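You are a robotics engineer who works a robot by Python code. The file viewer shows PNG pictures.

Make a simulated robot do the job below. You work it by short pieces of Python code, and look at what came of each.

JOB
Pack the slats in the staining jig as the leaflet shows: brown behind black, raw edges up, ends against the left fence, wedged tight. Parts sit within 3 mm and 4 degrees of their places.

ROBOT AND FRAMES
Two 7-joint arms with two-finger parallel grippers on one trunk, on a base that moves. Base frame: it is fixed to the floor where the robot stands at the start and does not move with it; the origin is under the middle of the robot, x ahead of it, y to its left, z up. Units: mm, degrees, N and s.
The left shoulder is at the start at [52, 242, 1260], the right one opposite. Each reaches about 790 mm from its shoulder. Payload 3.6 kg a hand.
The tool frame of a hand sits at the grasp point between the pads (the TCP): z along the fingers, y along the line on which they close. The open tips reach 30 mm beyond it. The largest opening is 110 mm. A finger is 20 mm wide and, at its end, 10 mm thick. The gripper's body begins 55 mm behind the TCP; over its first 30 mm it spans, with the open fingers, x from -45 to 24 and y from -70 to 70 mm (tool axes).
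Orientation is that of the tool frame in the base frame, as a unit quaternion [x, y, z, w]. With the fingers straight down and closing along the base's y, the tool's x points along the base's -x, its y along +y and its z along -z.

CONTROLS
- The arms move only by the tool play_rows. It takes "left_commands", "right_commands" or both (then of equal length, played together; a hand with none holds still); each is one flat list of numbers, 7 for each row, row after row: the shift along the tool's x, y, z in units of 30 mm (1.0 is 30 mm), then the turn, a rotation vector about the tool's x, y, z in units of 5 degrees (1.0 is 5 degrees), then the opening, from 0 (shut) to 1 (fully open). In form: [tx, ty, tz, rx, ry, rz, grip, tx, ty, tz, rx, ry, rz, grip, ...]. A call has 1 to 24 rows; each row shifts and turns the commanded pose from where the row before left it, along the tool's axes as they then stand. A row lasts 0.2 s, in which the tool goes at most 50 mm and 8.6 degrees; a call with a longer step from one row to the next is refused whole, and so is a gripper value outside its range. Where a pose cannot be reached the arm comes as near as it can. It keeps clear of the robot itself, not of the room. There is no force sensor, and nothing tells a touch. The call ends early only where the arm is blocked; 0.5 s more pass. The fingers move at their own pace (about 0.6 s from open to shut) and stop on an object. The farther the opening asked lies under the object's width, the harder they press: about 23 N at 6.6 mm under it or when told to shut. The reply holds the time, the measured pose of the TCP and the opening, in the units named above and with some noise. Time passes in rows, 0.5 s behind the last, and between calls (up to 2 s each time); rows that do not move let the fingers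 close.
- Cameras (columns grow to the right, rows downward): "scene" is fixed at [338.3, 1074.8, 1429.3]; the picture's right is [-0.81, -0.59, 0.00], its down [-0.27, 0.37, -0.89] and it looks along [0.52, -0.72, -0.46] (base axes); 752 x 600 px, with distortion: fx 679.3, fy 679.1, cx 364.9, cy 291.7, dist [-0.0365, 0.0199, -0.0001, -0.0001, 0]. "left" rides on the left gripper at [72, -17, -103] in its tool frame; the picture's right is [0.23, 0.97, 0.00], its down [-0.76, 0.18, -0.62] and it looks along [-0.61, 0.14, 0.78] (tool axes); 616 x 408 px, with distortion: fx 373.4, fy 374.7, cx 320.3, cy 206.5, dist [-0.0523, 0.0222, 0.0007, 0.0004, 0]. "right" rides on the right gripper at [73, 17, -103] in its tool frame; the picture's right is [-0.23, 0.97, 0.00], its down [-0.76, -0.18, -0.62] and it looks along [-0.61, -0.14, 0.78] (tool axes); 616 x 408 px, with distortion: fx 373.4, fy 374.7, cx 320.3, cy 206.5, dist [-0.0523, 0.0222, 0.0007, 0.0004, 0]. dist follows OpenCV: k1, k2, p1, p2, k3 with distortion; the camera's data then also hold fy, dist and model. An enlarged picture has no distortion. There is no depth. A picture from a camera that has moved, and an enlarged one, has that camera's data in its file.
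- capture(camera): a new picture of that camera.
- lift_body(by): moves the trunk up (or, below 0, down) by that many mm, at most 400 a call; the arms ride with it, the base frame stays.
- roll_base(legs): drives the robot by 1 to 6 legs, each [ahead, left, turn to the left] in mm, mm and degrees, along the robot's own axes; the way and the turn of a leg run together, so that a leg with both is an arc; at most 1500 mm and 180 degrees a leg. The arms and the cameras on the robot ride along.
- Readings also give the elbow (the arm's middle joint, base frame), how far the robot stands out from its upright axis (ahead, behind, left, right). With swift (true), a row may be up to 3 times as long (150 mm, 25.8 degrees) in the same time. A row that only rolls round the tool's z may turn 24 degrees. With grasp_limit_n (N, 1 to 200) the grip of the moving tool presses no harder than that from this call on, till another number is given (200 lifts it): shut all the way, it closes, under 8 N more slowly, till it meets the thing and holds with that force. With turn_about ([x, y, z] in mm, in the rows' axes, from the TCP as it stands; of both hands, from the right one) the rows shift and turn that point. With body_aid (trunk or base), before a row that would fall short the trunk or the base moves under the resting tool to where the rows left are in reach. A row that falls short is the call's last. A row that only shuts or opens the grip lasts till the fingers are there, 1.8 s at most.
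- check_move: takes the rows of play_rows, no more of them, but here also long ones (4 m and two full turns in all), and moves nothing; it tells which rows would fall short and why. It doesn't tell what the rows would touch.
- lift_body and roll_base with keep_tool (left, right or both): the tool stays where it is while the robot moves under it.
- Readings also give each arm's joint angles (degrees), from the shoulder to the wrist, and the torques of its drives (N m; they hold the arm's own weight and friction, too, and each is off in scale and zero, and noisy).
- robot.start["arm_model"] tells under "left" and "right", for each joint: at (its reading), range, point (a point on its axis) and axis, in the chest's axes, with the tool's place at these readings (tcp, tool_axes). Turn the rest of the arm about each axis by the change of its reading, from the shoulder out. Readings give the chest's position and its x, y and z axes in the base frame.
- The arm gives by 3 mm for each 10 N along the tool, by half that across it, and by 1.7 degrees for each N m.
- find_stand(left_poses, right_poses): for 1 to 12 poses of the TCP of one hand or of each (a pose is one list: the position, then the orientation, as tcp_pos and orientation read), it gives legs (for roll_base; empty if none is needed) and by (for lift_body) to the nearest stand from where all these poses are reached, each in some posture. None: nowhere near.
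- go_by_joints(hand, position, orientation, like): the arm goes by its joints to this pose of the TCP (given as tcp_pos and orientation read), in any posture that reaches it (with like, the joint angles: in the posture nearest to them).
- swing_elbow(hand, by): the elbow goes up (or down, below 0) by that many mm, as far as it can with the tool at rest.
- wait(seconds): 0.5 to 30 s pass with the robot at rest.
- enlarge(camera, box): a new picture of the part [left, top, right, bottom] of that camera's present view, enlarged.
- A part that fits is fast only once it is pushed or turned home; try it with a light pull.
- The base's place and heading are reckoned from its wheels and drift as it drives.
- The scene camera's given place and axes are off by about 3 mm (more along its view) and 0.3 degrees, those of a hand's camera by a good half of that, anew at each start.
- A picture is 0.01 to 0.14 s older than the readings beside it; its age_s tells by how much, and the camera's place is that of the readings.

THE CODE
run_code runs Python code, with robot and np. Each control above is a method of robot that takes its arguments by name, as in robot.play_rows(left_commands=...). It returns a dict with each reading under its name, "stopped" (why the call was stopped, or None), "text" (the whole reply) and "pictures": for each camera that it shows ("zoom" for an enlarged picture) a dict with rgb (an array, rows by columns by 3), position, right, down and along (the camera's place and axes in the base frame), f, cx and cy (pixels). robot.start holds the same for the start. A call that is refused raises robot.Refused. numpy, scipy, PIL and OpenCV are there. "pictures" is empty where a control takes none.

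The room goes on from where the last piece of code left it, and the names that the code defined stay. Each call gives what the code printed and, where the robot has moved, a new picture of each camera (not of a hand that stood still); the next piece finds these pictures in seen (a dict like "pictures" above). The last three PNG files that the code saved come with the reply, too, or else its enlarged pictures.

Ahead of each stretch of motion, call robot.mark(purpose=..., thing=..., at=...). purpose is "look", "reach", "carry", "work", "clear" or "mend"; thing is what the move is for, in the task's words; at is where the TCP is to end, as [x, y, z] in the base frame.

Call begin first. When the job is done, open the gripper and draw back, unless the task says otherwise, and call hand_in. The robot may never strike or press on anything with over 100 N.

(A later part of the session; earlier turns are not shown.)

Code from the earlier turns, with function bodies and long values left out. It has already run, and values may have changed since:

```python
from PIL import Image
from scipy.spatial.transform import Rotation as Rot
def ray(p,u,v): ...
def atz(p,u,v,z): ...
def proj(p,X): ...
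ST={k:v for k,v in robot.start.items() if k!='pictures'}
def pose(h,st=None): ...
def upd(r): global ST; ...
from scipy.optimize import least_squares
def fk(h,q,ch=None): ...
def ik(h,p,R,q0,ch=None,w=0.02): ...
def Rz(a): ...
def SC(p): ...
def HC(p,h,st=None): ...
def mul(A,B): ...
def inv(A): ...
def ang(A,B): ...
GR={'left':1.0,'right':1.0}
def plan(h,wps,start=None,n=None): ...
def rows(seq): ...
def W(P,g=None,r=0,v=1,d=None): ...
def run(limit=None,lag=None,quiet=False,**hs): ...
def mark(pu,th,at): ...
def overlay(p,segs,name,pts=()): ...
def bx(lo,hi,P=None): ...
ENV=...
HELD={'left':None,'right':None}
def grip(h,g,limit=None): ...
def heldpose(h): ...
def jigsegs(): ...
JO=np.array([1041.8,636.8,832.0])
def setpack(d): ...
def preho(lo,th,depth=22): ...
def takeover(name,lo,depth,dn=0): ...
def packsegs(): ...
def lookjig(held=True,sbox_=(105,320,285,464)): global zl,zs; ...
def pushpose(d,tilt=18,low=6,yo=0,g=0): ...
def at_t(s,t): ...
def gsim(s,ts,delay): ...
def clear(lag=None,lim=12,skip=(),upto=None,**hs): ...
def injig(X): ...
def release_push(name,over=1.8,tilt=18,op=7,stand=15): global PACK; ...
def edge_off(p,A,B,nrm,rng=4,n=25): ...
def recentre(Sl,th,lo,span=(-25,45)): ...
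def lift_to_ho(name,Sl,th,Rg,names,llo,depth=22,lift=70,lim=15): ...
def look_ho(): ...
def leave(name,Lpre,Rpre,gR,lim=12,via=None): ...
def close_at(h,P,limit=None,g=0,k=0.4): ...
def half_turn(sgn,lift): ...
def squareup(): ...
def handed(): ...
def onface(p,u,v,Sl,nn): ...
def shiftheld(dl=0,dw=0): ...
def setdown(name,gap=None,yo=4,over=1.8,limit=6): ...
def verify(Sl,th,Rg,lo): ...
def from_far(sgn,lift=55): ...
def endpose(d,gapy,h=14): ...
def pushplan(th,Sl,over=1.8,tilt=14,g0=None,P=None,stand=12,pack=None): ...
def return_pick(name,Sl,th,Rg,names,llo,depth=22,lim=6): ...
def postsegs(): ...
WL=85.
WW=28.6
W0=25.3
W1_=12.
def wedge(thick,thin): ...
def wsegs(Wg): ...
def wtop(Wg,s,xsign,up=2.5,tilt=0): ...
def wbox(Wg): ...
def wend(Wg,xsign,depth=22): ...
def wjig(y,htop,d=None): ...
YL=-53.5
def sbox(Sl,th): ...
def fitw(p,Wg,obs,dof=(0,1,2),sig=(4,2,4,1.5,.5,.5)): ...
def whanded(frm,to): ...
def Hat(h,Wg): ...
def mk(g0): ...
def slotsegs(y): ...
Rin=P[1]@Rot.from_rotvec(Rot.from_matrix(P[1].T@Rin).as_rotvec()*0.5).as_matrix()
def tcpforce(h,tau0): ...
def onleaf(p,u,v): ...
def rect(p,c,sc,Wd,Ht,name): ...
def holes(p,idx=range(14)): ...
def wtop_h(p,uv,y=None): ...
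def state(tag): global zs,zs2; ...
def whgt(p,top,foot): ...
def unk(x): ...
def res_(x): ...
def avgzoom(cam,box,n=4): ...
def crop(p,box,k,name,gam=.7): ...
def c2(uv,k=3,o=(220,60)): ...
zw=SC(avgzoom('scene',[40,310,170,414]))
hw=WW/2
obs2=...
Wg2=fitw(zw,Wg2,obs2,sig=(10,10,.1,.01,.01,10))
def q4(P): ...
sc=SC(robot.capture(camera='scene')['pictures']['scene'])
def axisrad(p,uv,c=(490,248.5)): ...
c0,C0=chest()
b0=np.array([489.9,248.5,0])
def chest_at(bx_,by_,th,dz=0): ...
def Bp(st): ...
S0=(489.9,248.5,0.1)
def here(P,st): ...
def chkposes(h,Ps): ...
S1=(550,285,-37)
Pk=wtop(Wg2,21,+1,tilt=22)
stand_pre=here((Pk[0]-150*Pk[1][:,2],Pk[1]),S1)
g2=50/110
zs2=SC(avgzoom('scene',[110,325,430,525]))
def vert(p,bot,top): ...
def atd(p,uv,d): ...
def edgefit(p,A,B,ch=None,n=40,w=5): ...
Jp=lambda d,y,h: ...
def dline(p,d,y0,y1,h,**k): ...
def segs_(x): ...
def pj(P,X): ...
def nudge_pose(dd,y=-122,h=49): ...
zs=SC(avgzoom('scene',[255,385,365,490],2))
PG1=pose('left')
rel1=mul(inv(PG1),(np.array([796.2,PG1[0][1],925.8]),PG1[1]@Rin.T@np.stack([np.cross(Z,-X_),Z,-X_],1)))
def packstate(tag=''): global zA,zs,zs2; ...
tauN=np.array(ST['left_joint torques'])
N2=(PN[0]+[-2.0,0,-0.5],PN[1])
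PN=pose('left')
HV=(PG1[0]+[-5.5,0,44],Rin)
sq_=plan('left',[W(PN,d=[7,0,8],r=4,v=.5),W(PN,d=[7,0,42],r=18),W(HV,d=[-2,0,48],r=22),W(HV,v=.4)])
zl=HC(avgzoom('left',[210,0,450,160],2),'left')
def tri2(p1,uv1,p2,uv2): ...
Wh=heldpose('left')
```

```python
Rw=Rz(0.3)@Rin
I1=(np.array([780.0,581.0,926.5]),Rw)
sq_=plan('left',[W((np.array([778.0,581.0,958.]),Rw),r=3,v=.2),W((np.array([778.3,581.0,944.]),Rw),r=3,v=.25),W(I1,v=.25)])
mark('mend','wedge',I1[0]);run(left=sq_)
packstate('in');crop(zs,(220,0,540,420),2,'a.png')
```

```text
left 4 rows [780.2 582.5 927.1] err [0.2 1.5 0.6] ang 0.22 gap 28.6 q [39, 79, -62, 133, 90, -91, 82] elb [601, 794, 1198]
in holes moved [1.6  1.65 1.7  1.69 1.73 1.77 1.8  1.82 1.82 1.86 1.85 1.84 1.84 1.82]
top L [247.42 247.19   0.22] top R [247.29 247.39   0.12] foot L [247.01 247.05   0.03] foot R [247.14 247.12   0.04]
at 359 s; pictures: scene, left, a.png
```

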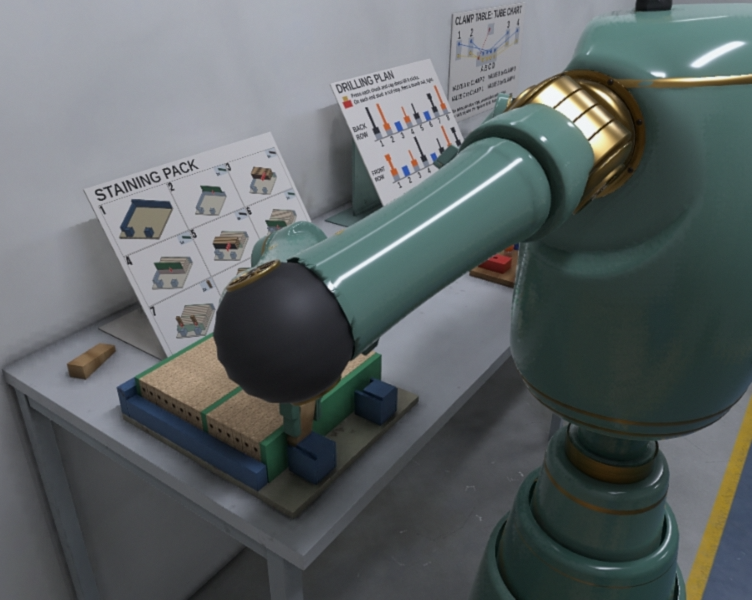

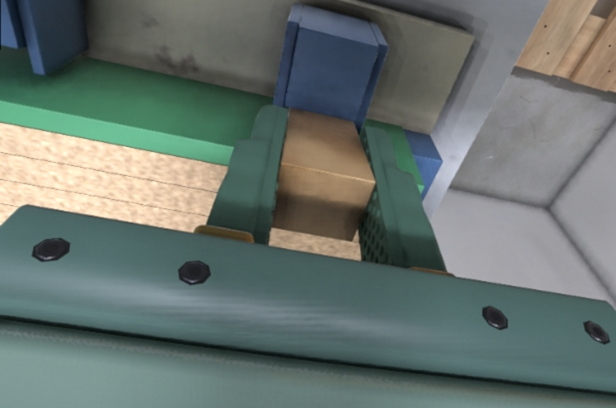

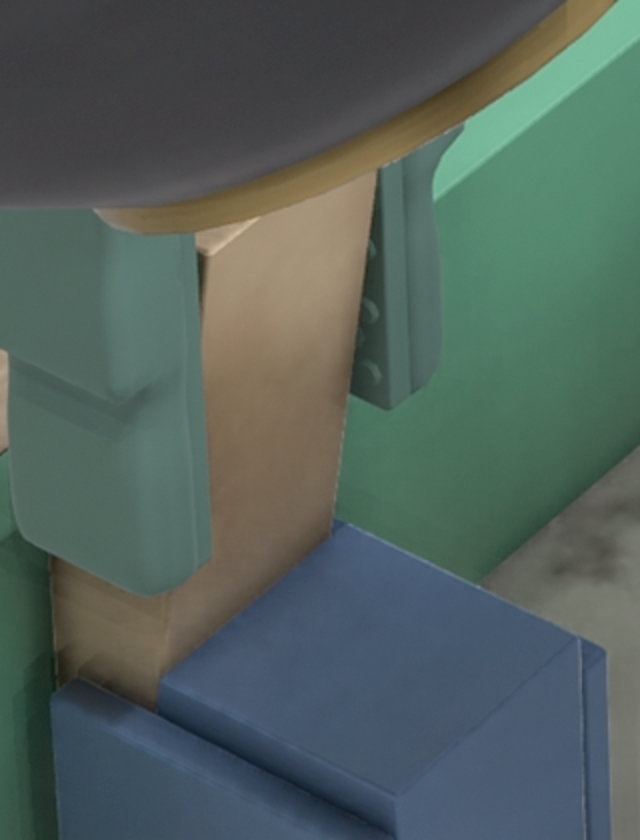

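```python
print(whgt(zs,c2((208,256),2,(220,0)),c2((161,679),2,(220,0))),injig(atz(zs,*c2((331,534),2,(220,0)),JO[2]+44.2)))
PN=pose('left');Pc=(PN[0]+[0,-1.5,-0.5],PN[1])
ENV['wedge1']=wbox(heldpose('left'));HELD['left']=None
sq_=[PN+(0,),Pc+(0,),Pc+(0,)]+plan('left',[W(Pc,d=[-3,0,82],g=g2,r=22,v=.7),W(stand_pre,g=g2)],start=Pc+(g2,))
GR['left']=g2;clear(left=sq_[3:]);GR['left']=0
mark('clear','wedge',stand_pre[0]);run(left=sq_)
zs=SC(avgzoom('scene',[255,375,365,480]));crop(zs,(220,40,540,460),2,'a.png')
```

```text
(array([-263.4,  -37.7,   44.2]), array([-273.7,  -37.7,  105.5])) [-263.   -67.    44.2]
rows 12 near: {'l.tip-1/pack': (5.8, 0.0), 'l.tip+1/pack': (5.9, 0.0), 'l.tip+1/wedge1': (9.1, 0.0), 'l.fing+1/wedge1': (9.1, 0.0), 'l.tip-1/wedge1': (11.2, 3.0)}
left 15 rows [758.3 943.5 991.1] err [-2.   0.7 -1.1] ang 0.47 gap 50.3 q [65, 104, -91, 71, 151, -68, -60] elb [498, 800, 1282]
at 363 s; pictures: scene, left, a.png
```

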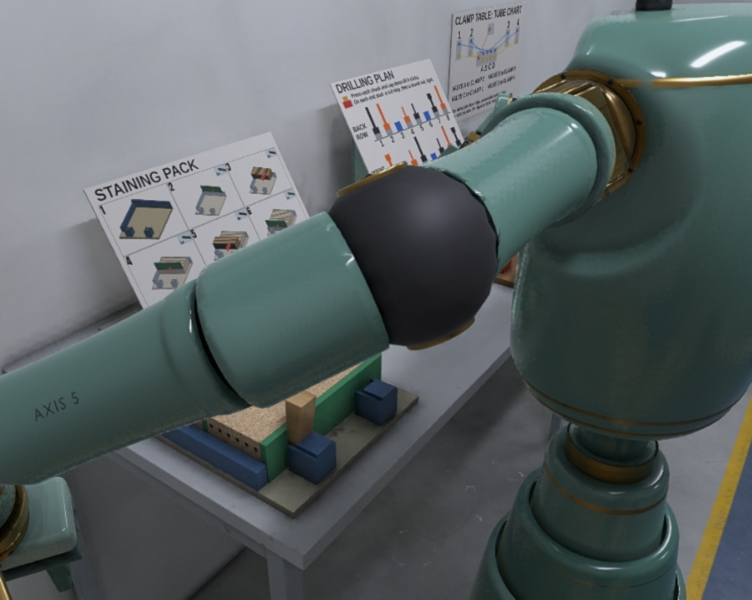

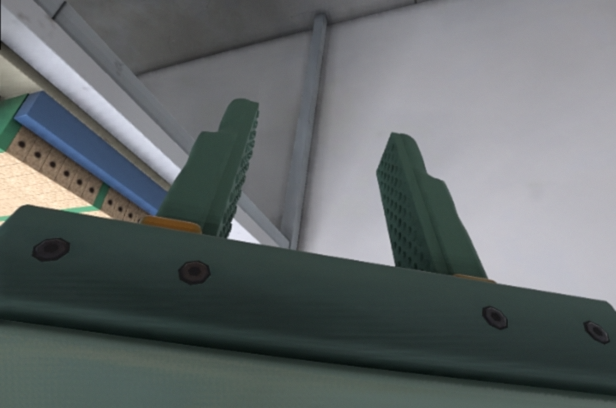

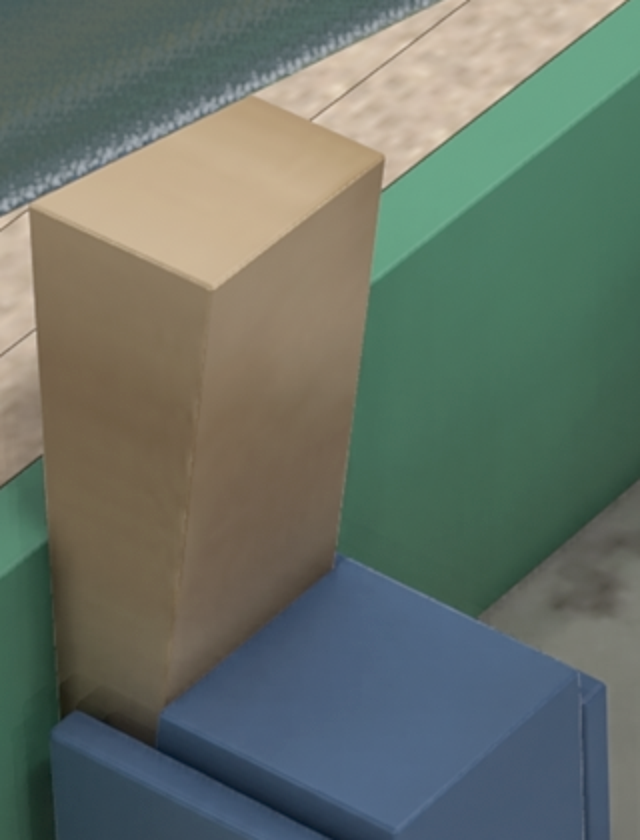

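```python
print(whgt(zs,c2((211,290),2,(220,40)),c2((172,704),2,(220,40))),whgt(zs,c2((384,159),2,(220,40)),c2((335,563),2,(220,40))))
def leg_to(st):
    x,y,th=ST['robot x, y, heading'];dth=st[2]-th;D=Rz(-th-dth/2)[:2,:2]@np.array([st[0]-x,st[1]-y]);a=np.radians(dth)/2
    D=D/(np.sin(a)/a if abs(a)>1e-6 else 1);return [float(round(D[0],1)),float(round(D[1],1)),float(round(dth,1))]
lg=leg_to(S1);print(lg)
mark('reach','wedge',Pk[0]-150*Pk[1][:,2])
r=upd(robot.roll_base(legs=[lg]));print(r['text'])
```

```text
(array([-263.5,  -39.6,   44.2]), array([-272.4,  -39.6,  103.8])) (array([-262.8,  -68. ,   44.2]), array([-272.4,  -68. ,  103.4]))
[46.3, 54.6, -37.1]
t: 364.8
left_tcp_pos: [1182.9, 675.5, 991.0]
left_orientation: [0.548, 0.814, -0.108, 0.16]
left_finger_gap: 50.3
left_joint angles: [65.2, 103.9, -90.5, 71.7, 150.2, -67.9, -60.1]
left_joint torques: [2.05, 10.93, 6.07, -1.34, 0.47, 0.15, -0.02]
left_elbow: [892.5, 719.2, 1284.3]
right_tcp_pos: [786.2, -30.3, 1028.6]
right_orientation: [-0.143, 0.911, 0.061, 0.381]
right_finger_gap: 46.2
right_joint angles: [75.1, 59.8, -91.7, 138.1, 58.5, -52.4, 49.4]
right_joint torques: [10.11, 0.72, 5.52, 2.67, -0.35, 0.36, 0.06]
right_elbow: [426.2, -245.9, 1192.9]
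trunk travel left (down, up): [-375.0, 388.0]
robot x, y, heading: [546.2, 286.2, -37.1]
stands out: [423.0, 327.0, 791.0, 559.0]
chest position: [574.2, 267.3, 1261.7]
chest axes: [[0.7937, -0.6019, -0.0885], [0.6043, 0.7968, -0.0002], [0.0707, -0.0533, 0.9961]]
at 365 s; pictures: scene, right, left
```

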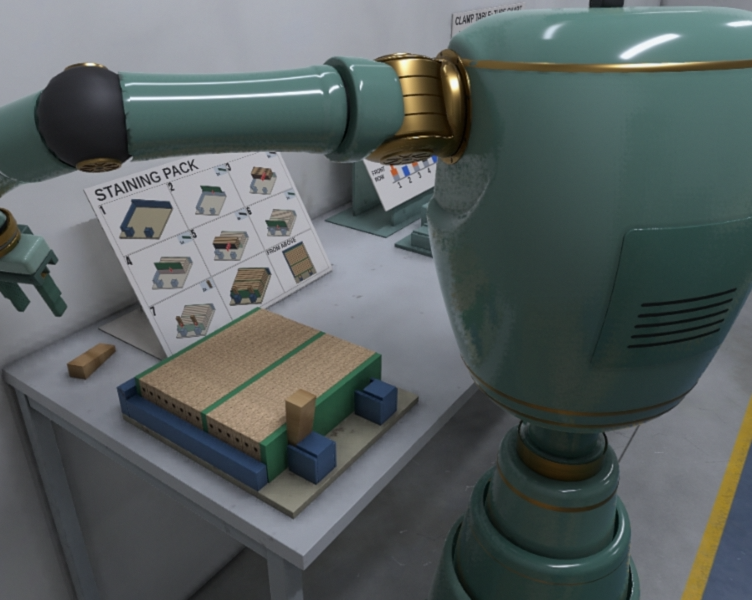

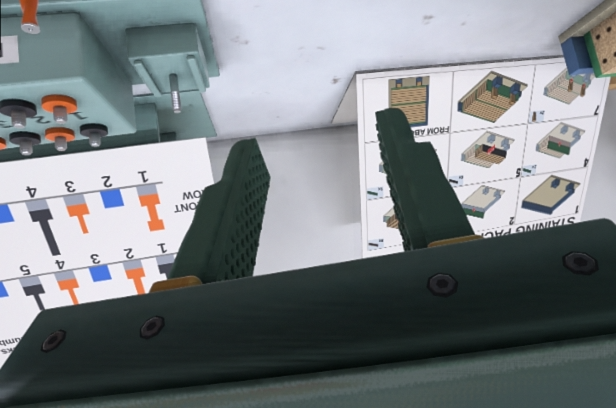

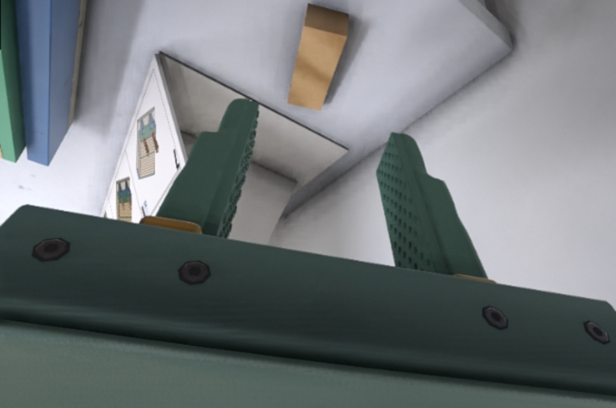

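```python
zl=HC(avgzoom('left',[230,0,410,120],3),'left')
overlay(zl,wsegs(Wg2),'a.png');crop(zl,(150,0,470,411),2,'b.png')
```

```text
at 365 s; pictures: a.png, b.png
```

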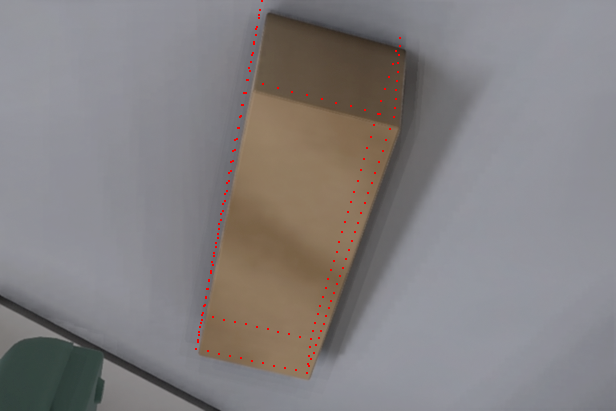

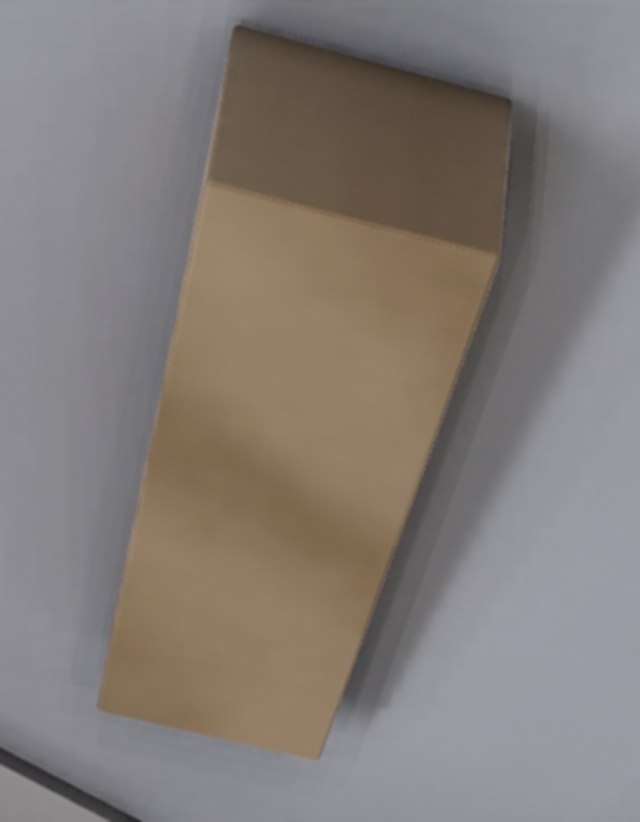

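```python
obsL=[((-hw,0,0),(267,12.5)),((hw,0,0),(406,50)),((-hw,0,W0),(253.5,90.5)),((hw,0,W0),(399,127.5)),((-hw,-WL,W1_),(198.5,355)),((hw,-WL,W1_),(310,379.5))]
Wa=fitw(zl,Wg2,obsL,sig=(10,10,.1,.01,.01,10))
Wb=fitw(zl,Wg2,obsL,sig=(10,10,5,3,3,10))
print(Wa[0],Wb[0])
# free shear of the end faces
def shear_fit(p,obs,Wg):
    def f(x):
        R=Wg[1]@Rz(x[2]);o=Wg[0]+Wg[1]@[x[0],x[1],0];out=[]
        for c,uv in obs:
            c=np.array(c,float);c[1]+=c[2]*x[3];out+=list(proj(p,o+R@c)[0]-uv)
        return out
    s=least_squares(f,np.zeros(4));print(s.x.round(3),np.degrees(s.x[3]).round(1),np.sqrt(np.mean(s.fun**2)).round(2))
shear_fit(zl,obsL,Wg2);shear_fit(zw,obs2,Wg2)
overlay(zl,wsegs(Wa),'a.png')
```

```text
fit [ 1.5 -2.   0.  -0.  -0.  -0.3] rms px 0.7761638658190282
fit [ 1.6 -1.8  0.1 -0.1 -0.3 -0.3] rms px 0.6884877316006482
[1204.1  631.4  819.1] [1204.1  631.5  819.2]
[ 1.5 -2.1 -0.3  0. ] 0.7 0.67
[-0.  -0.1  0.   0. ] 0.8 1.23
at 365 s; pictures: a.png
```

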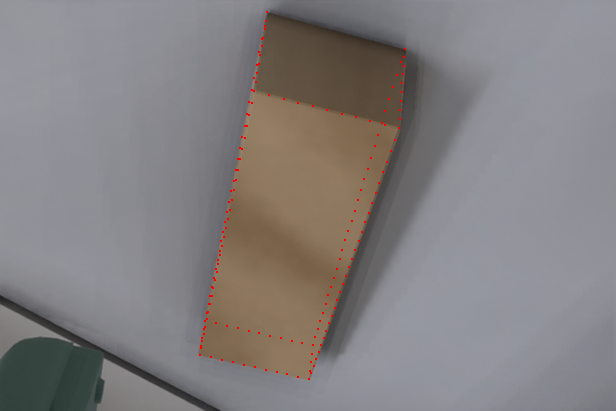

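```python
Wg2=Wa;S1=tuple(ST['robot x, y, heading']);S0old=S0;S0=S1
Pk=wtop(Wg2,21,+1,up=4,tilt=30);rel2=mul(inv(Pk),Wg2);print(Pk[0],rel2[0])
ENV['chest']=(np.array([S1[0],S1[1],0])+Rz(S1[2])@[48,0,1100],Rz(S1[2]),ENV['chest'][2])
ENV['wall']=bx([1335,-600,0],[1400,1500,2000])
pre=(Pk[0]-45*Pk[1][:,2],Pk[1])
sqP=plan('left',[W(pre,g=g2,r=20),W(Pk,g=g2,v=.45)])
clear(left=sqP,lim=40);print(robot.check_move(left_commands=rows(sqP))['text'])
Pi=mul(wjig(-193,104,247.3),inv(rel2));Ph=mul(wjig(-193,140,249),inv(rel2));Pv=(Ph[0]+[-75,0,45],Ph[1])
print(Pi[0],Ph[0],Pv[0])
def segd(A,B,C,D):
    s=np.linspace(0,1,40)[:,None];return np.min(np.linalg.norm((A+(B-A)*s)[:,None]-(C+(D-C)*s)[None],axis=2))
cam=sc['position']
for S2 in [(400,230,0),(350,230,0),(320,200,0),(330,150,0),(300,250,0),(350,170,-10)]:
    Ps=[pre,Pk,(Pk[0]+[-20,0,120],Pk[1]),here(Pv,S2),here(Ph,S2),here(Pi,S2),here((Pi[0]+[0,70,25],Pi[1]),S2)]
    ch=(np.array([S2[0],S2[1],0])+Rz(S2[2])@(c0-b0),Rz(S2[2])@C0)
    q,e,er=ik('left',Pi[0],Pi[1],[52,58,-101,125,-4,-86,-49],ch);pts=fk('left',q,ch)[2]
    print(S2,chkposes('left',Ps)[:200],q.round(),pts[3].round(),[round(min(segd(cam,t,pts[1],pts[3]),segd(cam,t,pts[3],pts[5]))) for t in(Jp(263,-193,50),Jp(263,-53,70),Jp(130,0,45))])
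```

```text
[1206.3  625.9  854.1] [22.7  0.  27.3]
rows 6 near: {'l.tip+1/table': (4.4, 8.0), 'l.tip-1/table': (4.4, 8.0), 'l.fing+1/table': (28.6, 8.0), 'l.fing-1/table': (28.6, 8.0)}
left hand would fall short: row 4, 5, 6 (row 4: joint 1, 3 at its end (1 is at the shoulder); short by 7.0 mm and 0.0 degrees; another posture of the arm reaches the last pose; with body_aid the robot looks for a place from which the rows are in reach)
[760.9 441.8 930. ] [759.2 441.8 966. ] [ 684.2  441.8 1011. ]
(400, 230, 0) left hand would fall short: row 1, 2, 3, 4, 5, 6, 7 (row 1: joint 3, 5 at its end (1 is at the shoulder); short by 13.0 mm and 1.0 degrees; another posture of the arm reaches the last pose; with body_ [  46.   56. -100.  136.    3. -100.  -49.] [ 574.  717. 1108.] [16, 62, 138]
(350, 230, 0) left hand would fall short: row 1, 2, 3, 4, 5, 6 (row 1: joint 3, 5 at its end (1 is at the shoulder); short by 13.0 mm and 1.0 degrees; another posture of the arm reaches the last pose; with body_aid [ 52.  55. -99. 130.   8. -93. -52.] [ 547.  710. 1119.] [38, 86, 160]
(320, 200, 0) left hand would fall short: row 1, 2, 3, 4, 5 (row 1: joint 3, 5 at its end (1 is at the shoulder); short by 13.0 mm and 1.0 degrees; another posture of the arm reaches the last pose; with body_aid th [  57.   58. -100.  126.    6.  -82.  -55.] [ 515.  693. 1141.] [70, 122, 192]
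(330, 150, 0) left hand would fall short: row 1, 2, 3, 4, 5 (row 1: joint 3, 5 at its end (1 is at the shoulder); short by 13.0 mm and 1.0 degrees; another posture of the arm reaches the last pose; with body_aid th [  57.   68. -101.  126.   -0.  -73.  -55.] [ 492.  670. 1167.] [106, 159, 225]
(300, 250, 0) left hand would fall short: row 1, 2, 3, 4, 5 (row 1: joint 3, 5 at its end (1 is at the shoulder); short by 13.0 mm and 1.0 degrees; another posture of the arm reaches the last pose; with body_aid th [ 57.  48. -97. 122.  13. -89. -55.] [ 528.  707. 1117.] [55, 101, 175]
(350, 170, -10) left hand would fall short: row 1, 2, 3, 4, 5 (row 1: joint 3, 5 at its end (1 is at the shoulder); short by 13.0 mm and 1.0 degrees; another posture of the arm reaches the last pose; with body_aid th [  49.   76. -103.  135.   -4.  -86.  -42.] [ 557.  681. 1182.] [72, 126, 185]
at 365 s; pictures: scene
```

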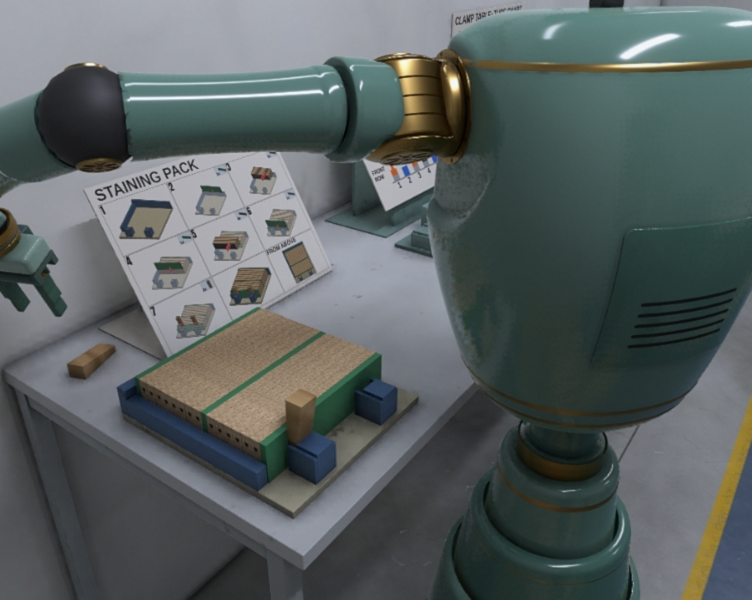

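```python
S2=(320,190,0)
for tilt in (16,18,20,22,24,26):
    Pk=wtop(Wg2,21,+1,up=4,tilt=tilt);rel2=mul(inv(Pk),Wg2);pre=(Pk[0]-45*Pk[1][:,2],Pk[1])
    sqP=plan('left',[W(pre,g=g2,r=20),W(Pk,g=g2,v=.45)])
    Pi=mul(wjig(-193,104,247.3),inv(rel2));Ph=mul(wjig(-193,140,249),inv(rel2));Pv=(Ph[0]+[-75,0,45],Ph[1])
    Ps=[pre,Pk,(Pk[0]+[-30,0,110],Pk[1]),here(Pv,S2),here(Ph,S2),here(Pi,S2),here((Pi[0]+[0,70,25],Pi[1]),S2)]
    print(tilt,robot.check_move(left_commands=rows(sqP))['text'][:150],'||',chkposes('left',Ps)[:200])
    q=np.array(ST['left_joint angles'])
    for s in sqP: q,e,er=ik('left',s[0],s[1],q)
    print('   ',q.round(),round(e,1))
```

```text
16 every row is in reach || left hand would fall short: row 4 (row 4: joint 4 at its end (1 is at the shoulder); short by 171.0 mm and 66.0 degrees; another posture of the arm reaches the last pose; with body_aid the robot looks
    [ 57.  83. -97.  59. 147. -51. -64.] 0.0
18 every row is in reach || left hand would fall short: row 4 (row 4: joint 4 at its end (1 is at the shoulder); short by 171.0 mm and 66.0 degrees; another posture of the arm reaches the last pose; with body_aid the robot looks
    [ 57.  83. -98.  58. 152. -51. -68.] 0.0
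20 every row is in reach || left hand would fall short: row 4 (row 4: joint 4 at its end (1 is at the shoulder); short by 170.0 mm and 66.0 degrees; another posture of the arm reaches the last pose; with body_aid the robot looks
    [  57.   83. -100.   58.  157.  -50.  -72.] 0.0
22 every row is in reach || left hand would fall short: row 4, 5 (row 4: joint 4 at its end (1 is at the shoulder); short by 168.0 mm and 65.0 degrees; another posture of the arm reaches the last pose; with body_aid the robot lo
    [ 53.  83. -97.  57. 161. -51. -76.] 0.0
24 every row is in reach || left hand would fall short: row 4, 5 (row 4: joint 4 at its end (1 is at the shoulder); short by 164.0 mm and 64.0 degrees; another posture of the arm reaches the last pose; with body_aid the robot lo
    [ 36.  83. -77.  56. 161. -52. -77.] 0.0
26 left hand would fall short: row 4, 5, 6 (row 4: joint 5 at its end (1 is at the shoulder); short by 16.0 mm and 0.0 degrees; another posture of the ar || left hand would fall short: row 1, 2, 4, 5 (row 1: joint 5 at its end (1 is at the shoulder); short by 6.0 mm and 0.0 degrees; another posture of the arm reaches the last pose; with body_aid the robot
    [  4.  80. -35.  55. 151. -57. -73.] 0.0
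at 365 s; pictures: scene
```

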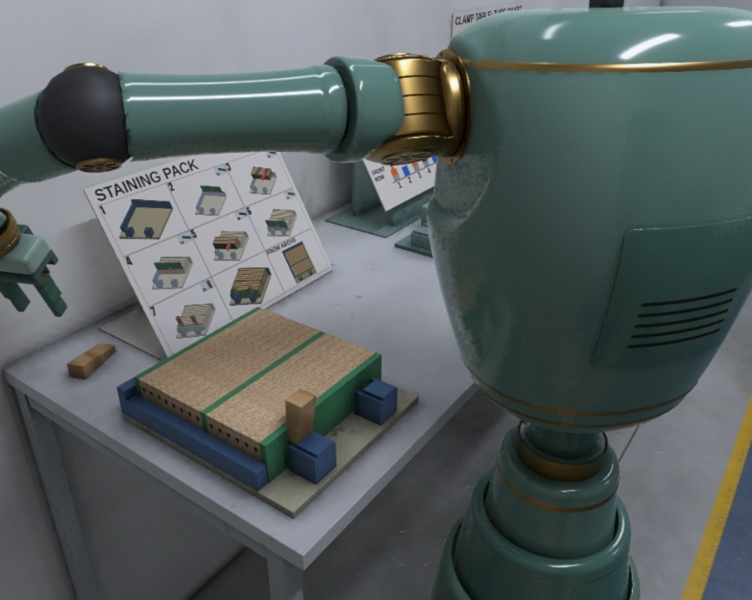

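```python
Pk=wtop(Wg2,21,+1,up=4,tilt=21);rel2=mul(inv(Pk),Wg2);pre=(Pk[0]-45*Pk[1][:,2],Pk[1])
Pi=mul(wjig(-193,104,247.3),inv(rel2));Ph=mul(wjig(-193,140,249),inv(rel2))
for S2 in [(300,200,0),(260,200,0),(280,160,0)]:
  for dv in ([-50,0,30],[-70,0,20]):
    Pv=(Ph[0]+dv,Ph[1]);lf=(Pk[0]+[-30,0,110],Pk[1]);Pvh=here(Pv,S2)
    sq_=plan('left',[W(lf,r=30),W(Pvh)],start=Pk+(0,))
    Ps=[pre,Pk]+[s[:2] for s in sq_[2::2]]+[Pvh,here(Ph,S2),here(Pi,S2),here((Pi[0]+[0,70,25],Pi[1]),S2)]
    q=np.array(ST['left_joint angles']);worst=0;qs=[]
    for P in Ps: q,e,er=ik('left',P[0],P[1],q);worst=max(worst,e,er);qs.append(q)
    print(S2,dv,len(sq_),round(ang(Pk[1],Pvh[1])),chkposes('left',Ps)[:160],round(worst,1),np.max(qs,0).round(),np.min(qs,0).round())
```

```text
(300, 200, 0) [-50, 0, 30] 24 158 every row is in reach 3.4 [ 69. 107. -83. 141. 159. -42.  -9.] [  55.   54. -114.   57.  -10.  -97.  -74.]
(300, 200, 0) [-70, 0, 20] 24 158 every row is in reach 7.3 [ 82. 107. -83. 141. 159. -41.  -7.] [  55.   51. -129.   57.   -9. -105.  -74.]
(260, 200, 0) [-50, 0, 30] 24 158 every row is in reach 0.0 [ 65. 106. -82. 137. 159. -43. -11.] [  55.   53. -104.   57.   -8.  -91.  -74.]
(260, 200, 0) [-70, 0, 20] 24 158 every row is in reach 0.0 [ 66. 106. -83. 139. 159. -42.  -9.] [  55.   52. -106.   57.   -8.  -93.  -74.]
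(280, 160, 0) [-50, 0, 30] 24 158 every row is in reach 0.0 [ 61. 106. -83. 138. 159. -42. -13.] [  55.   60. -102.   57.  -15.  -83.  -74.]
(280, 160, 0) [-70, 0, 20] 24 158 every row is in reach 0.0 [ 63. 106. -83. 139. 159. -41. -11.] [  55.   60. -104.   57.  -15.  -85.  -74.]
at 365 s; pictures: scene
```

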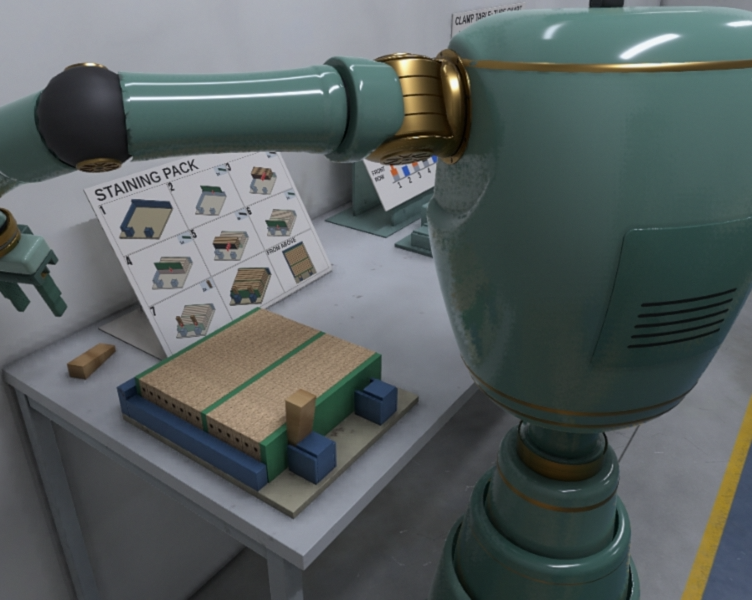

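```python
sqP=plan('left',[W(pre,g=g2,r=20),W(Pk,g=g2,v=.4)])
clear(left=sqP,lim=30)
mark('reach','wedge',Pk[0]);run(left=sqP)
zl=HC(avgzoom('left',[170,50,470,250],2),'left');overlay(zl,wsegs(Wg2),'a.png')
zw2=SC(avgzoom('scene',[20,290,170,410],2));Image.fromarray(zw2['rgb']).save('b.png')
```

```text
rows 6 near: {'l.tip+1/table': (4.4, 8.0), 'l.tip-1/table': (4.4, 8.0)}
left 6 rows [1208.5  620.6  853.9] err [ 0.6 -1.3 -0.8] ang 0.51 gap 50.3 q [57, 83, -101, 58, 160, -50, -74] elb [958, 665, 1218]
at 367 s; pictures: scene, left, a.png, b.png
```

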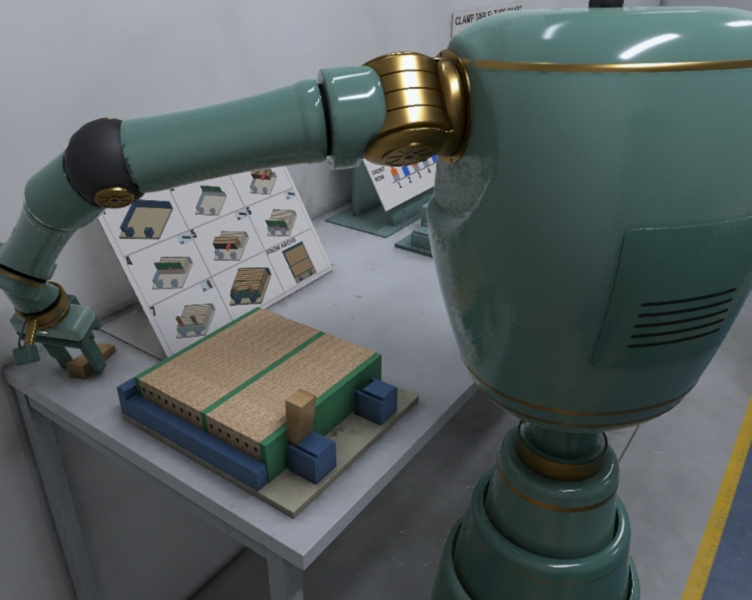

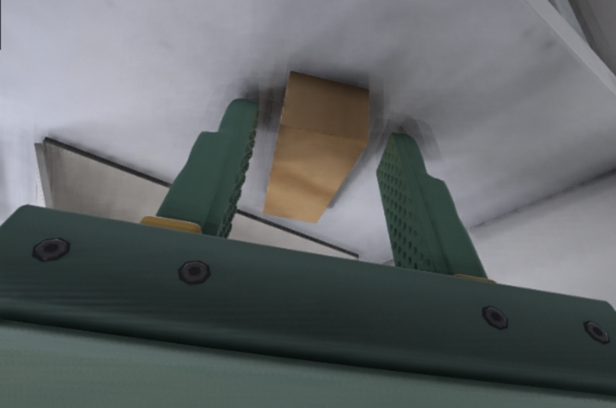

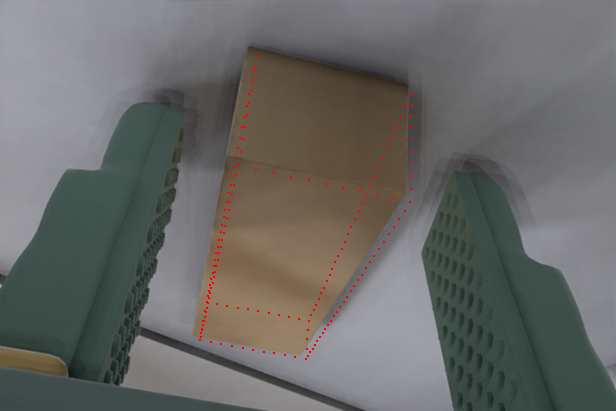

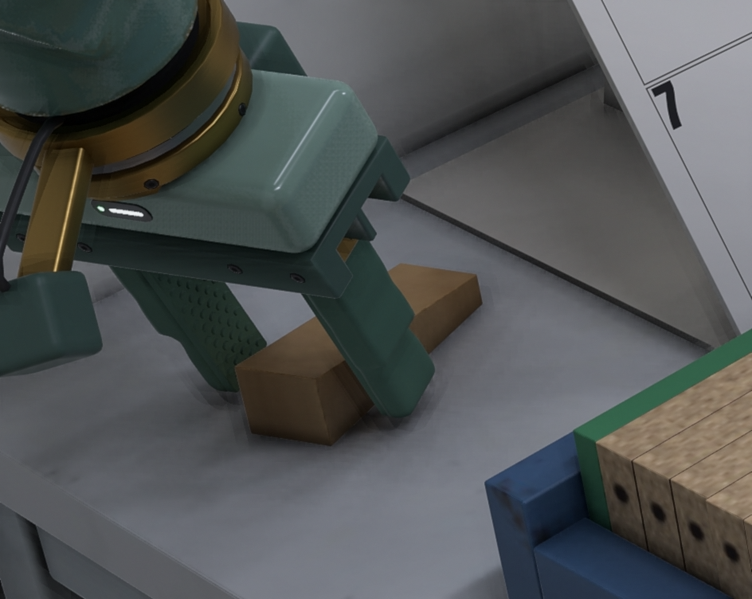

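```python
mark('reach','wedge',Pk[0]);grip('left',0)
PK2=pose('left');rel2=mul(inv(PK2),Wg2);rel2[0][1]=0
zl=HC(avgzoom('left',[170,50,470,250],3),'left');crop(zl,(150,20,470,400),2,'a.png')
```

```text
left gap 28.0 [1208.7  621.1  854.1]
at 368 s; pictures: scene, left, a.png
```

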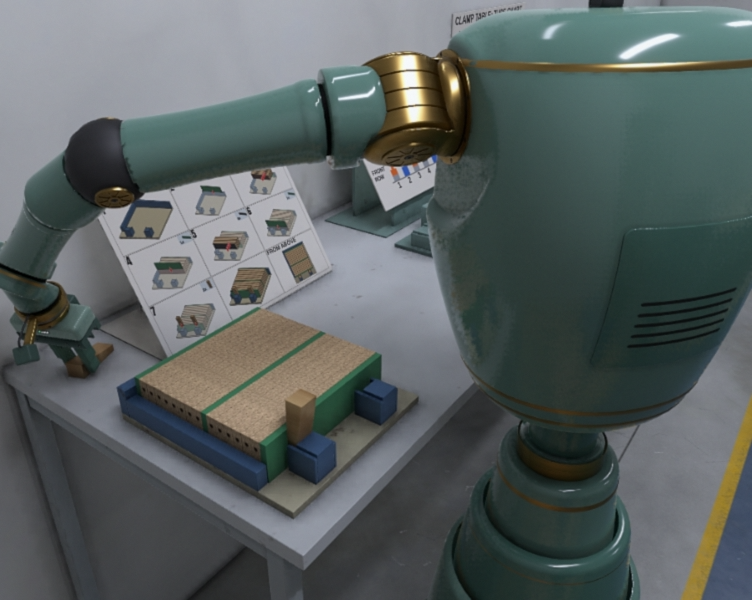

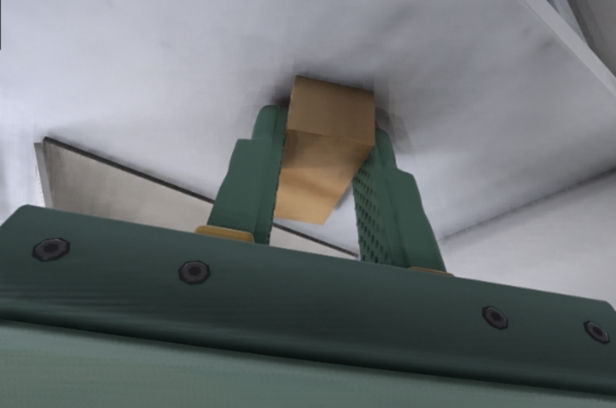

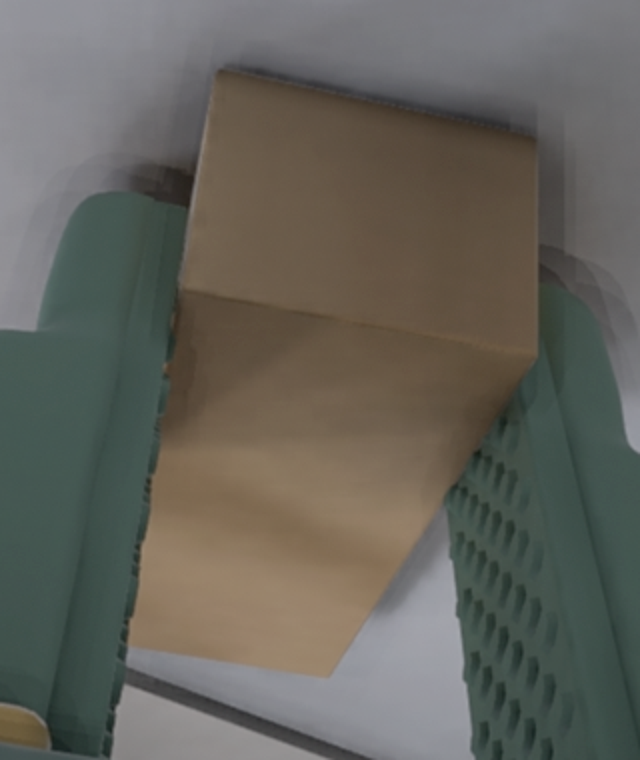

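```python
def cc(uv): return c2(uv,2,(150,20))
obsH=[((-hw,0,0),cc((219,68))),((hw,0,0),cc((537,140))),((-hw,0,W0),cc((181,289))),((hw,0,W0),cc((537,356))),((hw,-WL,W1_),cc((330,678)))]
Wf=fitw(zl,mul(PK2,rel2),obsH,sig=(2,3,2,3,1.5,1.5));rel2=mul(inv(PK2),Wf);print(rel2[0],rel2[1].round(3))
HELD['left']=(rel2,'w',WW)
S2=(280,180,0)
Ph=mul(wjig(-193,140,249),inv(rel2));Pv=(Ph[0]+[-60,0,25],Ph[1]);Pvh=here(Pv,S2);print(Pvh[0])
def slerp(R0,R1,s): return R0@Rot.from_rotvec(Rot.from_matrix(R0.T@R1).as_rotvec()*s).as_matrix()
lf=(PK2[0]+[-12,5,70],PK2[1])
mid=(np.array([1085,545,1010.]),slerp(PK2[1],Pvh[1],.35))
sq_=plan('left',[W(lf,r=30,v=.8),W(mid,r=60),W(Pvh)])
clear(left=sq_,lim=60,skip=('table',));print(robot.check_move(left_commands=rows(sq_[:25]))['text'])
q=np.array(ST['left_joint angles'])
for s in sq_[::3]+[sq_[-1]]:
    q,e,er=ik('left',s[0],s[1],q);print(q.round(),round(e,1),fk('left',q)[2][3].round(),fk('left',q)[2][5].round())
```

```text
fit [0.3 2.5 1.4 0.2 0.1 1.2] rms px 0.7733362674503603
[25.   0.3 26.4] [[ 0.   0.9 -0.4]
 [ 1.  -0.   0. ]
 [-0.  -0.4 -0.9]]
[1039.9  241.9  983.3]
rows 23 near: {'l.load/leaflet': (15.7, 6.5), 'l.tip+1/jig': (40.1, 14.5), 'l.up/chest': (40.2, 13.0), 'l.load/backf': (40.3, 20.0), 'l.tip+1/pack': (40.4, 14.5), 'l.fing+1/backf': (40.6, 17.0), 'l.tip+1/backf': (40.7, 17.0), 'l.load/jig': (40.8, 5.5), 'l.fing+1/chest': (40.9, 25.0)}
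left hand would fall short: row 14, 15, 16 (row 14: joint 4 at its end (1 is at the shoulder); short by 18.0 mm and 6.0 degrees; another posture of the arm reaches the last pose; with body_aid the robot looks for a place from which the rows are in reach)
[  57.   83. -101.   57.  160.  -50.  -74.] 0.0 [ 960.  663. 1215.] [1183.  685. 1031.]
[ 57.  99. -90.  81. 138. -49. -60.] 0.0 [ 912.  707. 1272.] [1151.  673. 1112.]
[ 58. 111. -88. 109. 100. -38. -47.] 0.0 [ 864.  729. 1313.] [1075.  620. 1147.]
[ 68. 118. -95. 130.  64. -43. -31.] 0.0 [ 826.  744. 1312.] [1003.  569. 1164.]
[  74.  112. -103.  141.   37.  -56.  -21.] 1.4 [ 846.  740. 1287.] [ 957.  512. 1148.]
[  93.  100. -129.  141.   17.  -66.  -23.] 17.9 [ 899.  715. 1243.] [ 942.  462. 1108.]
[  95.   78. -141.  141.    7.  -89.  -14.] 10.5 [ 984.  638. 1237.] [ 911.  408. 1078.]
[  91.   62. -140.  138.    7.  -99.  -23.] 0.0 [1024.  565. 1227.] [ 897.  365. 1062.]
[  92.   56. -141.  136.    6.  -99.  -28.] 0.0 [1035.  534. 1226.] [ 898.  347. 1053.]
at 368 s; pictures: scene
```

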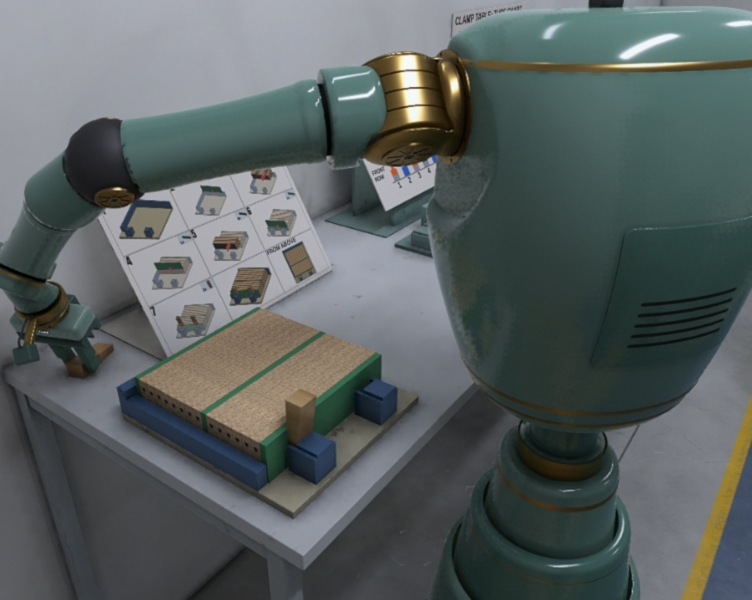

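```python
LF=(PK2[0]+[-35,15,135],slerp(PK2[1],Pvh[1],.12))
sqL=plan('left',[W(PK2,d=[-4,2,40],r=20,v=.8),W(LF)])
clear(left=sqL,lim=60,skip=('table',));print(robot.check_move(left_commands=rows(sqL))['text'])
LF2=mul(Bp(S2),mul(inv(Bp(S1)),LF));print(LF2[0])
for midp,fr in (([700,700,1010.],.45),([730,660,1000.],.45),([690,680,1000.],.5)):
    mid=(np.array(midp),slerp(LF2[1],Pv[1],fr))
    sq_=plan('left',[W(mid,r=90),W(Pv)],start=LF2+(0,))
    Ps=[LF]+[here(s[:2],S2) for s in sq_[1:]]
    print(len(sq_),chkposes('left',Ps[:24])[:200])
    q=np.array(ST['left_joint angles']);qs=[]
    for P in Ps: q,e,er=ik('left',P[0],P[1],q);qs.append(q)
    print(np.max(qs,0).round(),np.min(qs,0).round(),q.round(),min(min((mul(s[:2],rel2)[0]+mul(s[:2],rel2)[1]@[0,-WL,0])[2] for s in sq_),9999).round())
```

```text
rows 5 near: {'l.fing-1/leaflet': (40.4, 4.0), 'l.body/backf': (40.5, 6.5), 'l.tip-1/leaflet': (41.4, 3.5), 'l.up/leaflet': (41.6, 5.5), 'l.load/leaflet': (42.1, 4.0), 'l.fing+1/backf': (42.7, 0.0), 'l.fing-1/backf': (44.2, 6.0), 'l.up/backf': (46.1, 4.5), 'l.wrist/leaflet': (46.2, 0.0)}
every row is in reach
[569.4 837.6 989.1]
20 every row is in reach
[ 55. 109. -76. 136. 131. -40. -28.] [ 49.  67. -92.  90.  -3. -85. -64.] [ 49.  67. -92. 136.  -3. -85. -56.] 912.0
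20 every row is in reach
[ 54. 109. -74. 136. 131. -42. -26.] [ 47.  67. -90.  90.  -3. -85. -64.] [ 48.  67. -90. 136.  -3. -85. -56.] 912.0
20 every row is in reach
[ 56. 109. -78. 136. 131. -38. -26.] [ 51.  67. -94.  90.  -3. -86. -64.] [ 52.  67. -94. 136.  -3. -86. -54.] 912.0
at 368 s; pictures: scene
```

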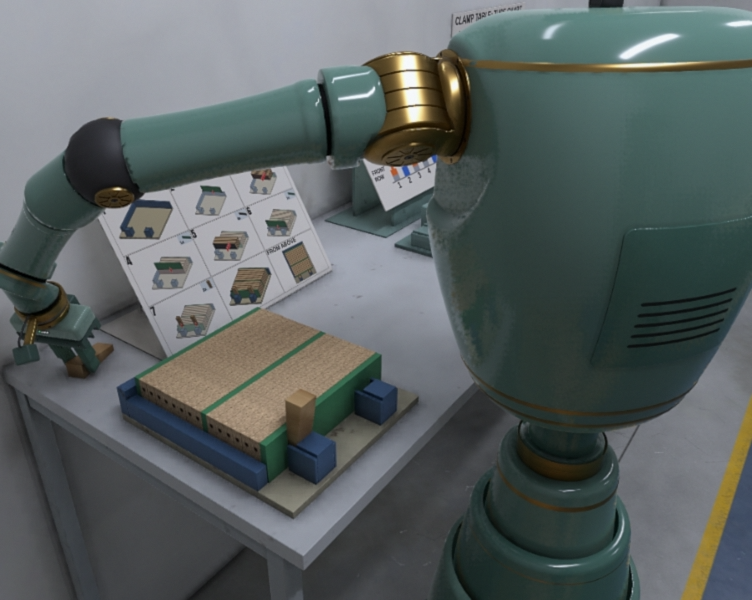

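```python
mark('carry','wedge',LF[0]);run(left=sqL)
assert ST['left_finger_gap']>26
lg=leg_to(S2);print(lg)
mark('carry','wedge',LF2[0])
r=upd(robot.roll_base(legs=[lg]));print(r['text'])
zl=HC(avgzoom('left',[170,50,470,250],3),'left');overlay(zl,wsegs(heldpose('left')),'a.png')
```

```text
left 5 rows [1175.6  635.4  990.9] err [ 1.9 -0.7  1.8] ang 0.59 gap 28.0 q [66, 108, -89, 90, 127, -54, -60] elb [870, 726, 1293]
[-222.5, -188.4, 37.0]
t: 371.9
left_tcp_pos: [568.4, 838.8, 990.1]
left_orientation: [0.387, 0.906, 0.047, 0.166]
left_finger_gap: 28.1
left_joint angles: [66.0, 108.5, -89.1, 90.4, 126.9, -54.0, -60.1]
left_joint torques: [1.06, 10.25, 7.07, -1.06, 0.11, 0.23, 0.03]
left_elbow: [272.7, 726.9, 1292.7]
right_tcp_pos: [664.5, 72.5, 1027.8]
right_orientation: [-0.428, 0.818, 0.18, 0.341]
right_finger_gap: 46.2
right_joint angles: [75.4, 59.9, -91.6, 138.3, 58.7, -52.5, 49.5]
right_joint torques: [10.02, 1.73, 5.75, 2.48, -0.41, 0.45, 0.04]
right_elbow: [510.4, -315.9, 1196.0]
trunk travel left (down, up): [-374.0, 389.0]
robot x, y, heading: [284.3, 181.2, 0.0]
stands out: [423.0, 281.0, 723.0, 559.0]
chest position: [316.7, 181.3, 1258.2]
chest axes: [[0.996, 0.0056, -0.0895], [-0.0056, 1.0, 0.0002], [0.0895, 0.0003, 0.996]]
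at 372 s; pictures: scene, right, left, a.png
```

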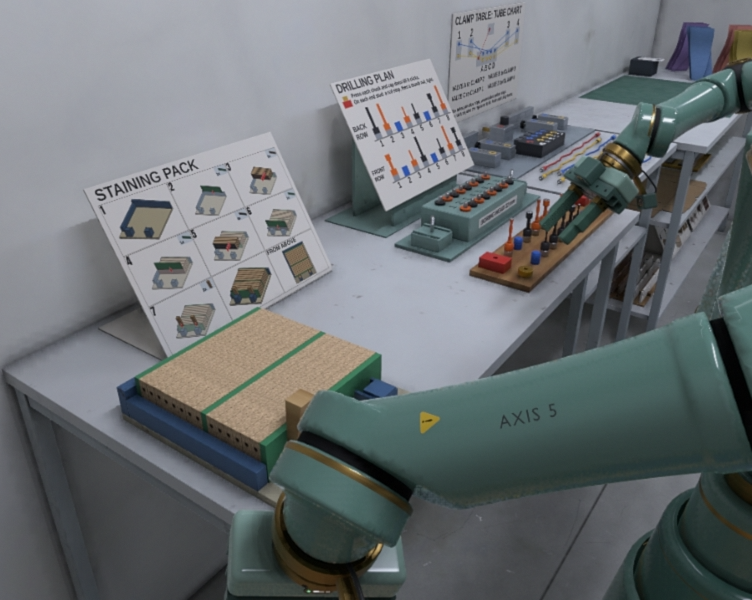

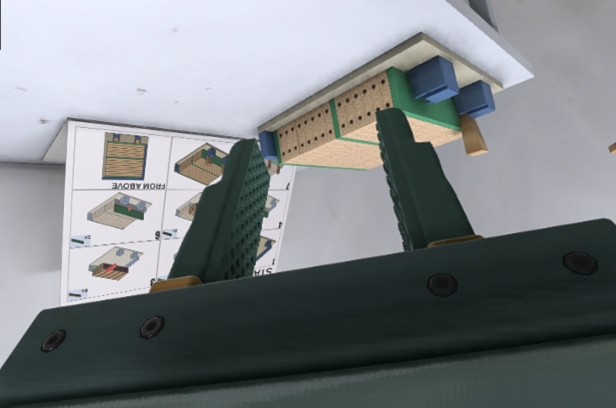

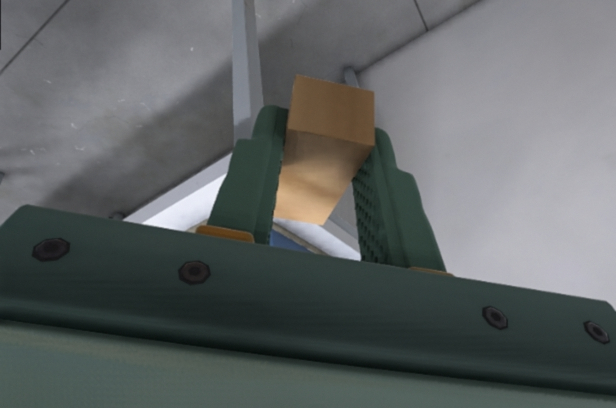

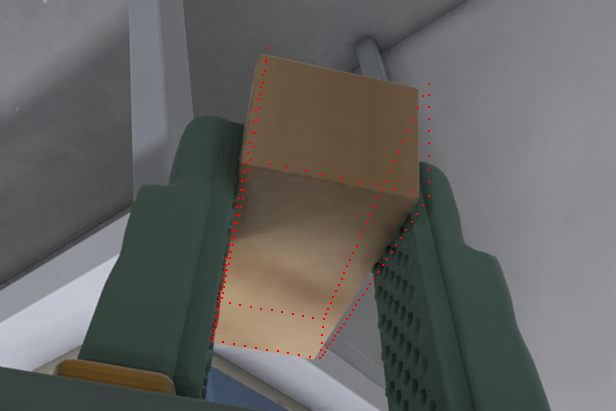

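```python
S2=tuple(ST['robot x, y, heading']);S0=S2
ENV['chest']=(np.array([S2[0],S2[1],0])+Rz(S2[2])@[48,0,1100],Rz(S2[2]),ENV['chest'][2])
def postbox(y):
    s=[]
    for k in(1,-1): s+=[(Jp(251.5,y+k*20.7,39.2),Jp(296,y+k*20.7,39.2)),(Jp(251.5,y+k*20.7,0),Jp(251.5,y+k*20.7,39.2)),(Jp(296,y+k*20.7,0),Jp(296,y+k*20.7,39.2)),(Jp(263.2,y+k*16.2,44.2),Jp(296,y+k*16.2,44.2))]
    return s+[(Jp(d,y-16.2,44.2),Jp(d,y+16.2,44.2)) for d in(263.2,296)]
YL,YR=-53.65,-193.3
zr=HC(avgzoom('right',[365,30,545,170],3),'right');overlay(zr,postbox(YL)+postbox(YR)+[(Jp(247.3,0,59.7),Jp(247.3,-244.5,59.7)),(Jp(247.3,-244.5,0),Jp(247.3,-244.5,59.7))],'a.png')
Image.open('a.png').resize((1232,822)).save('a.png')
```

```text
at 372 s; pictures: a.png
```

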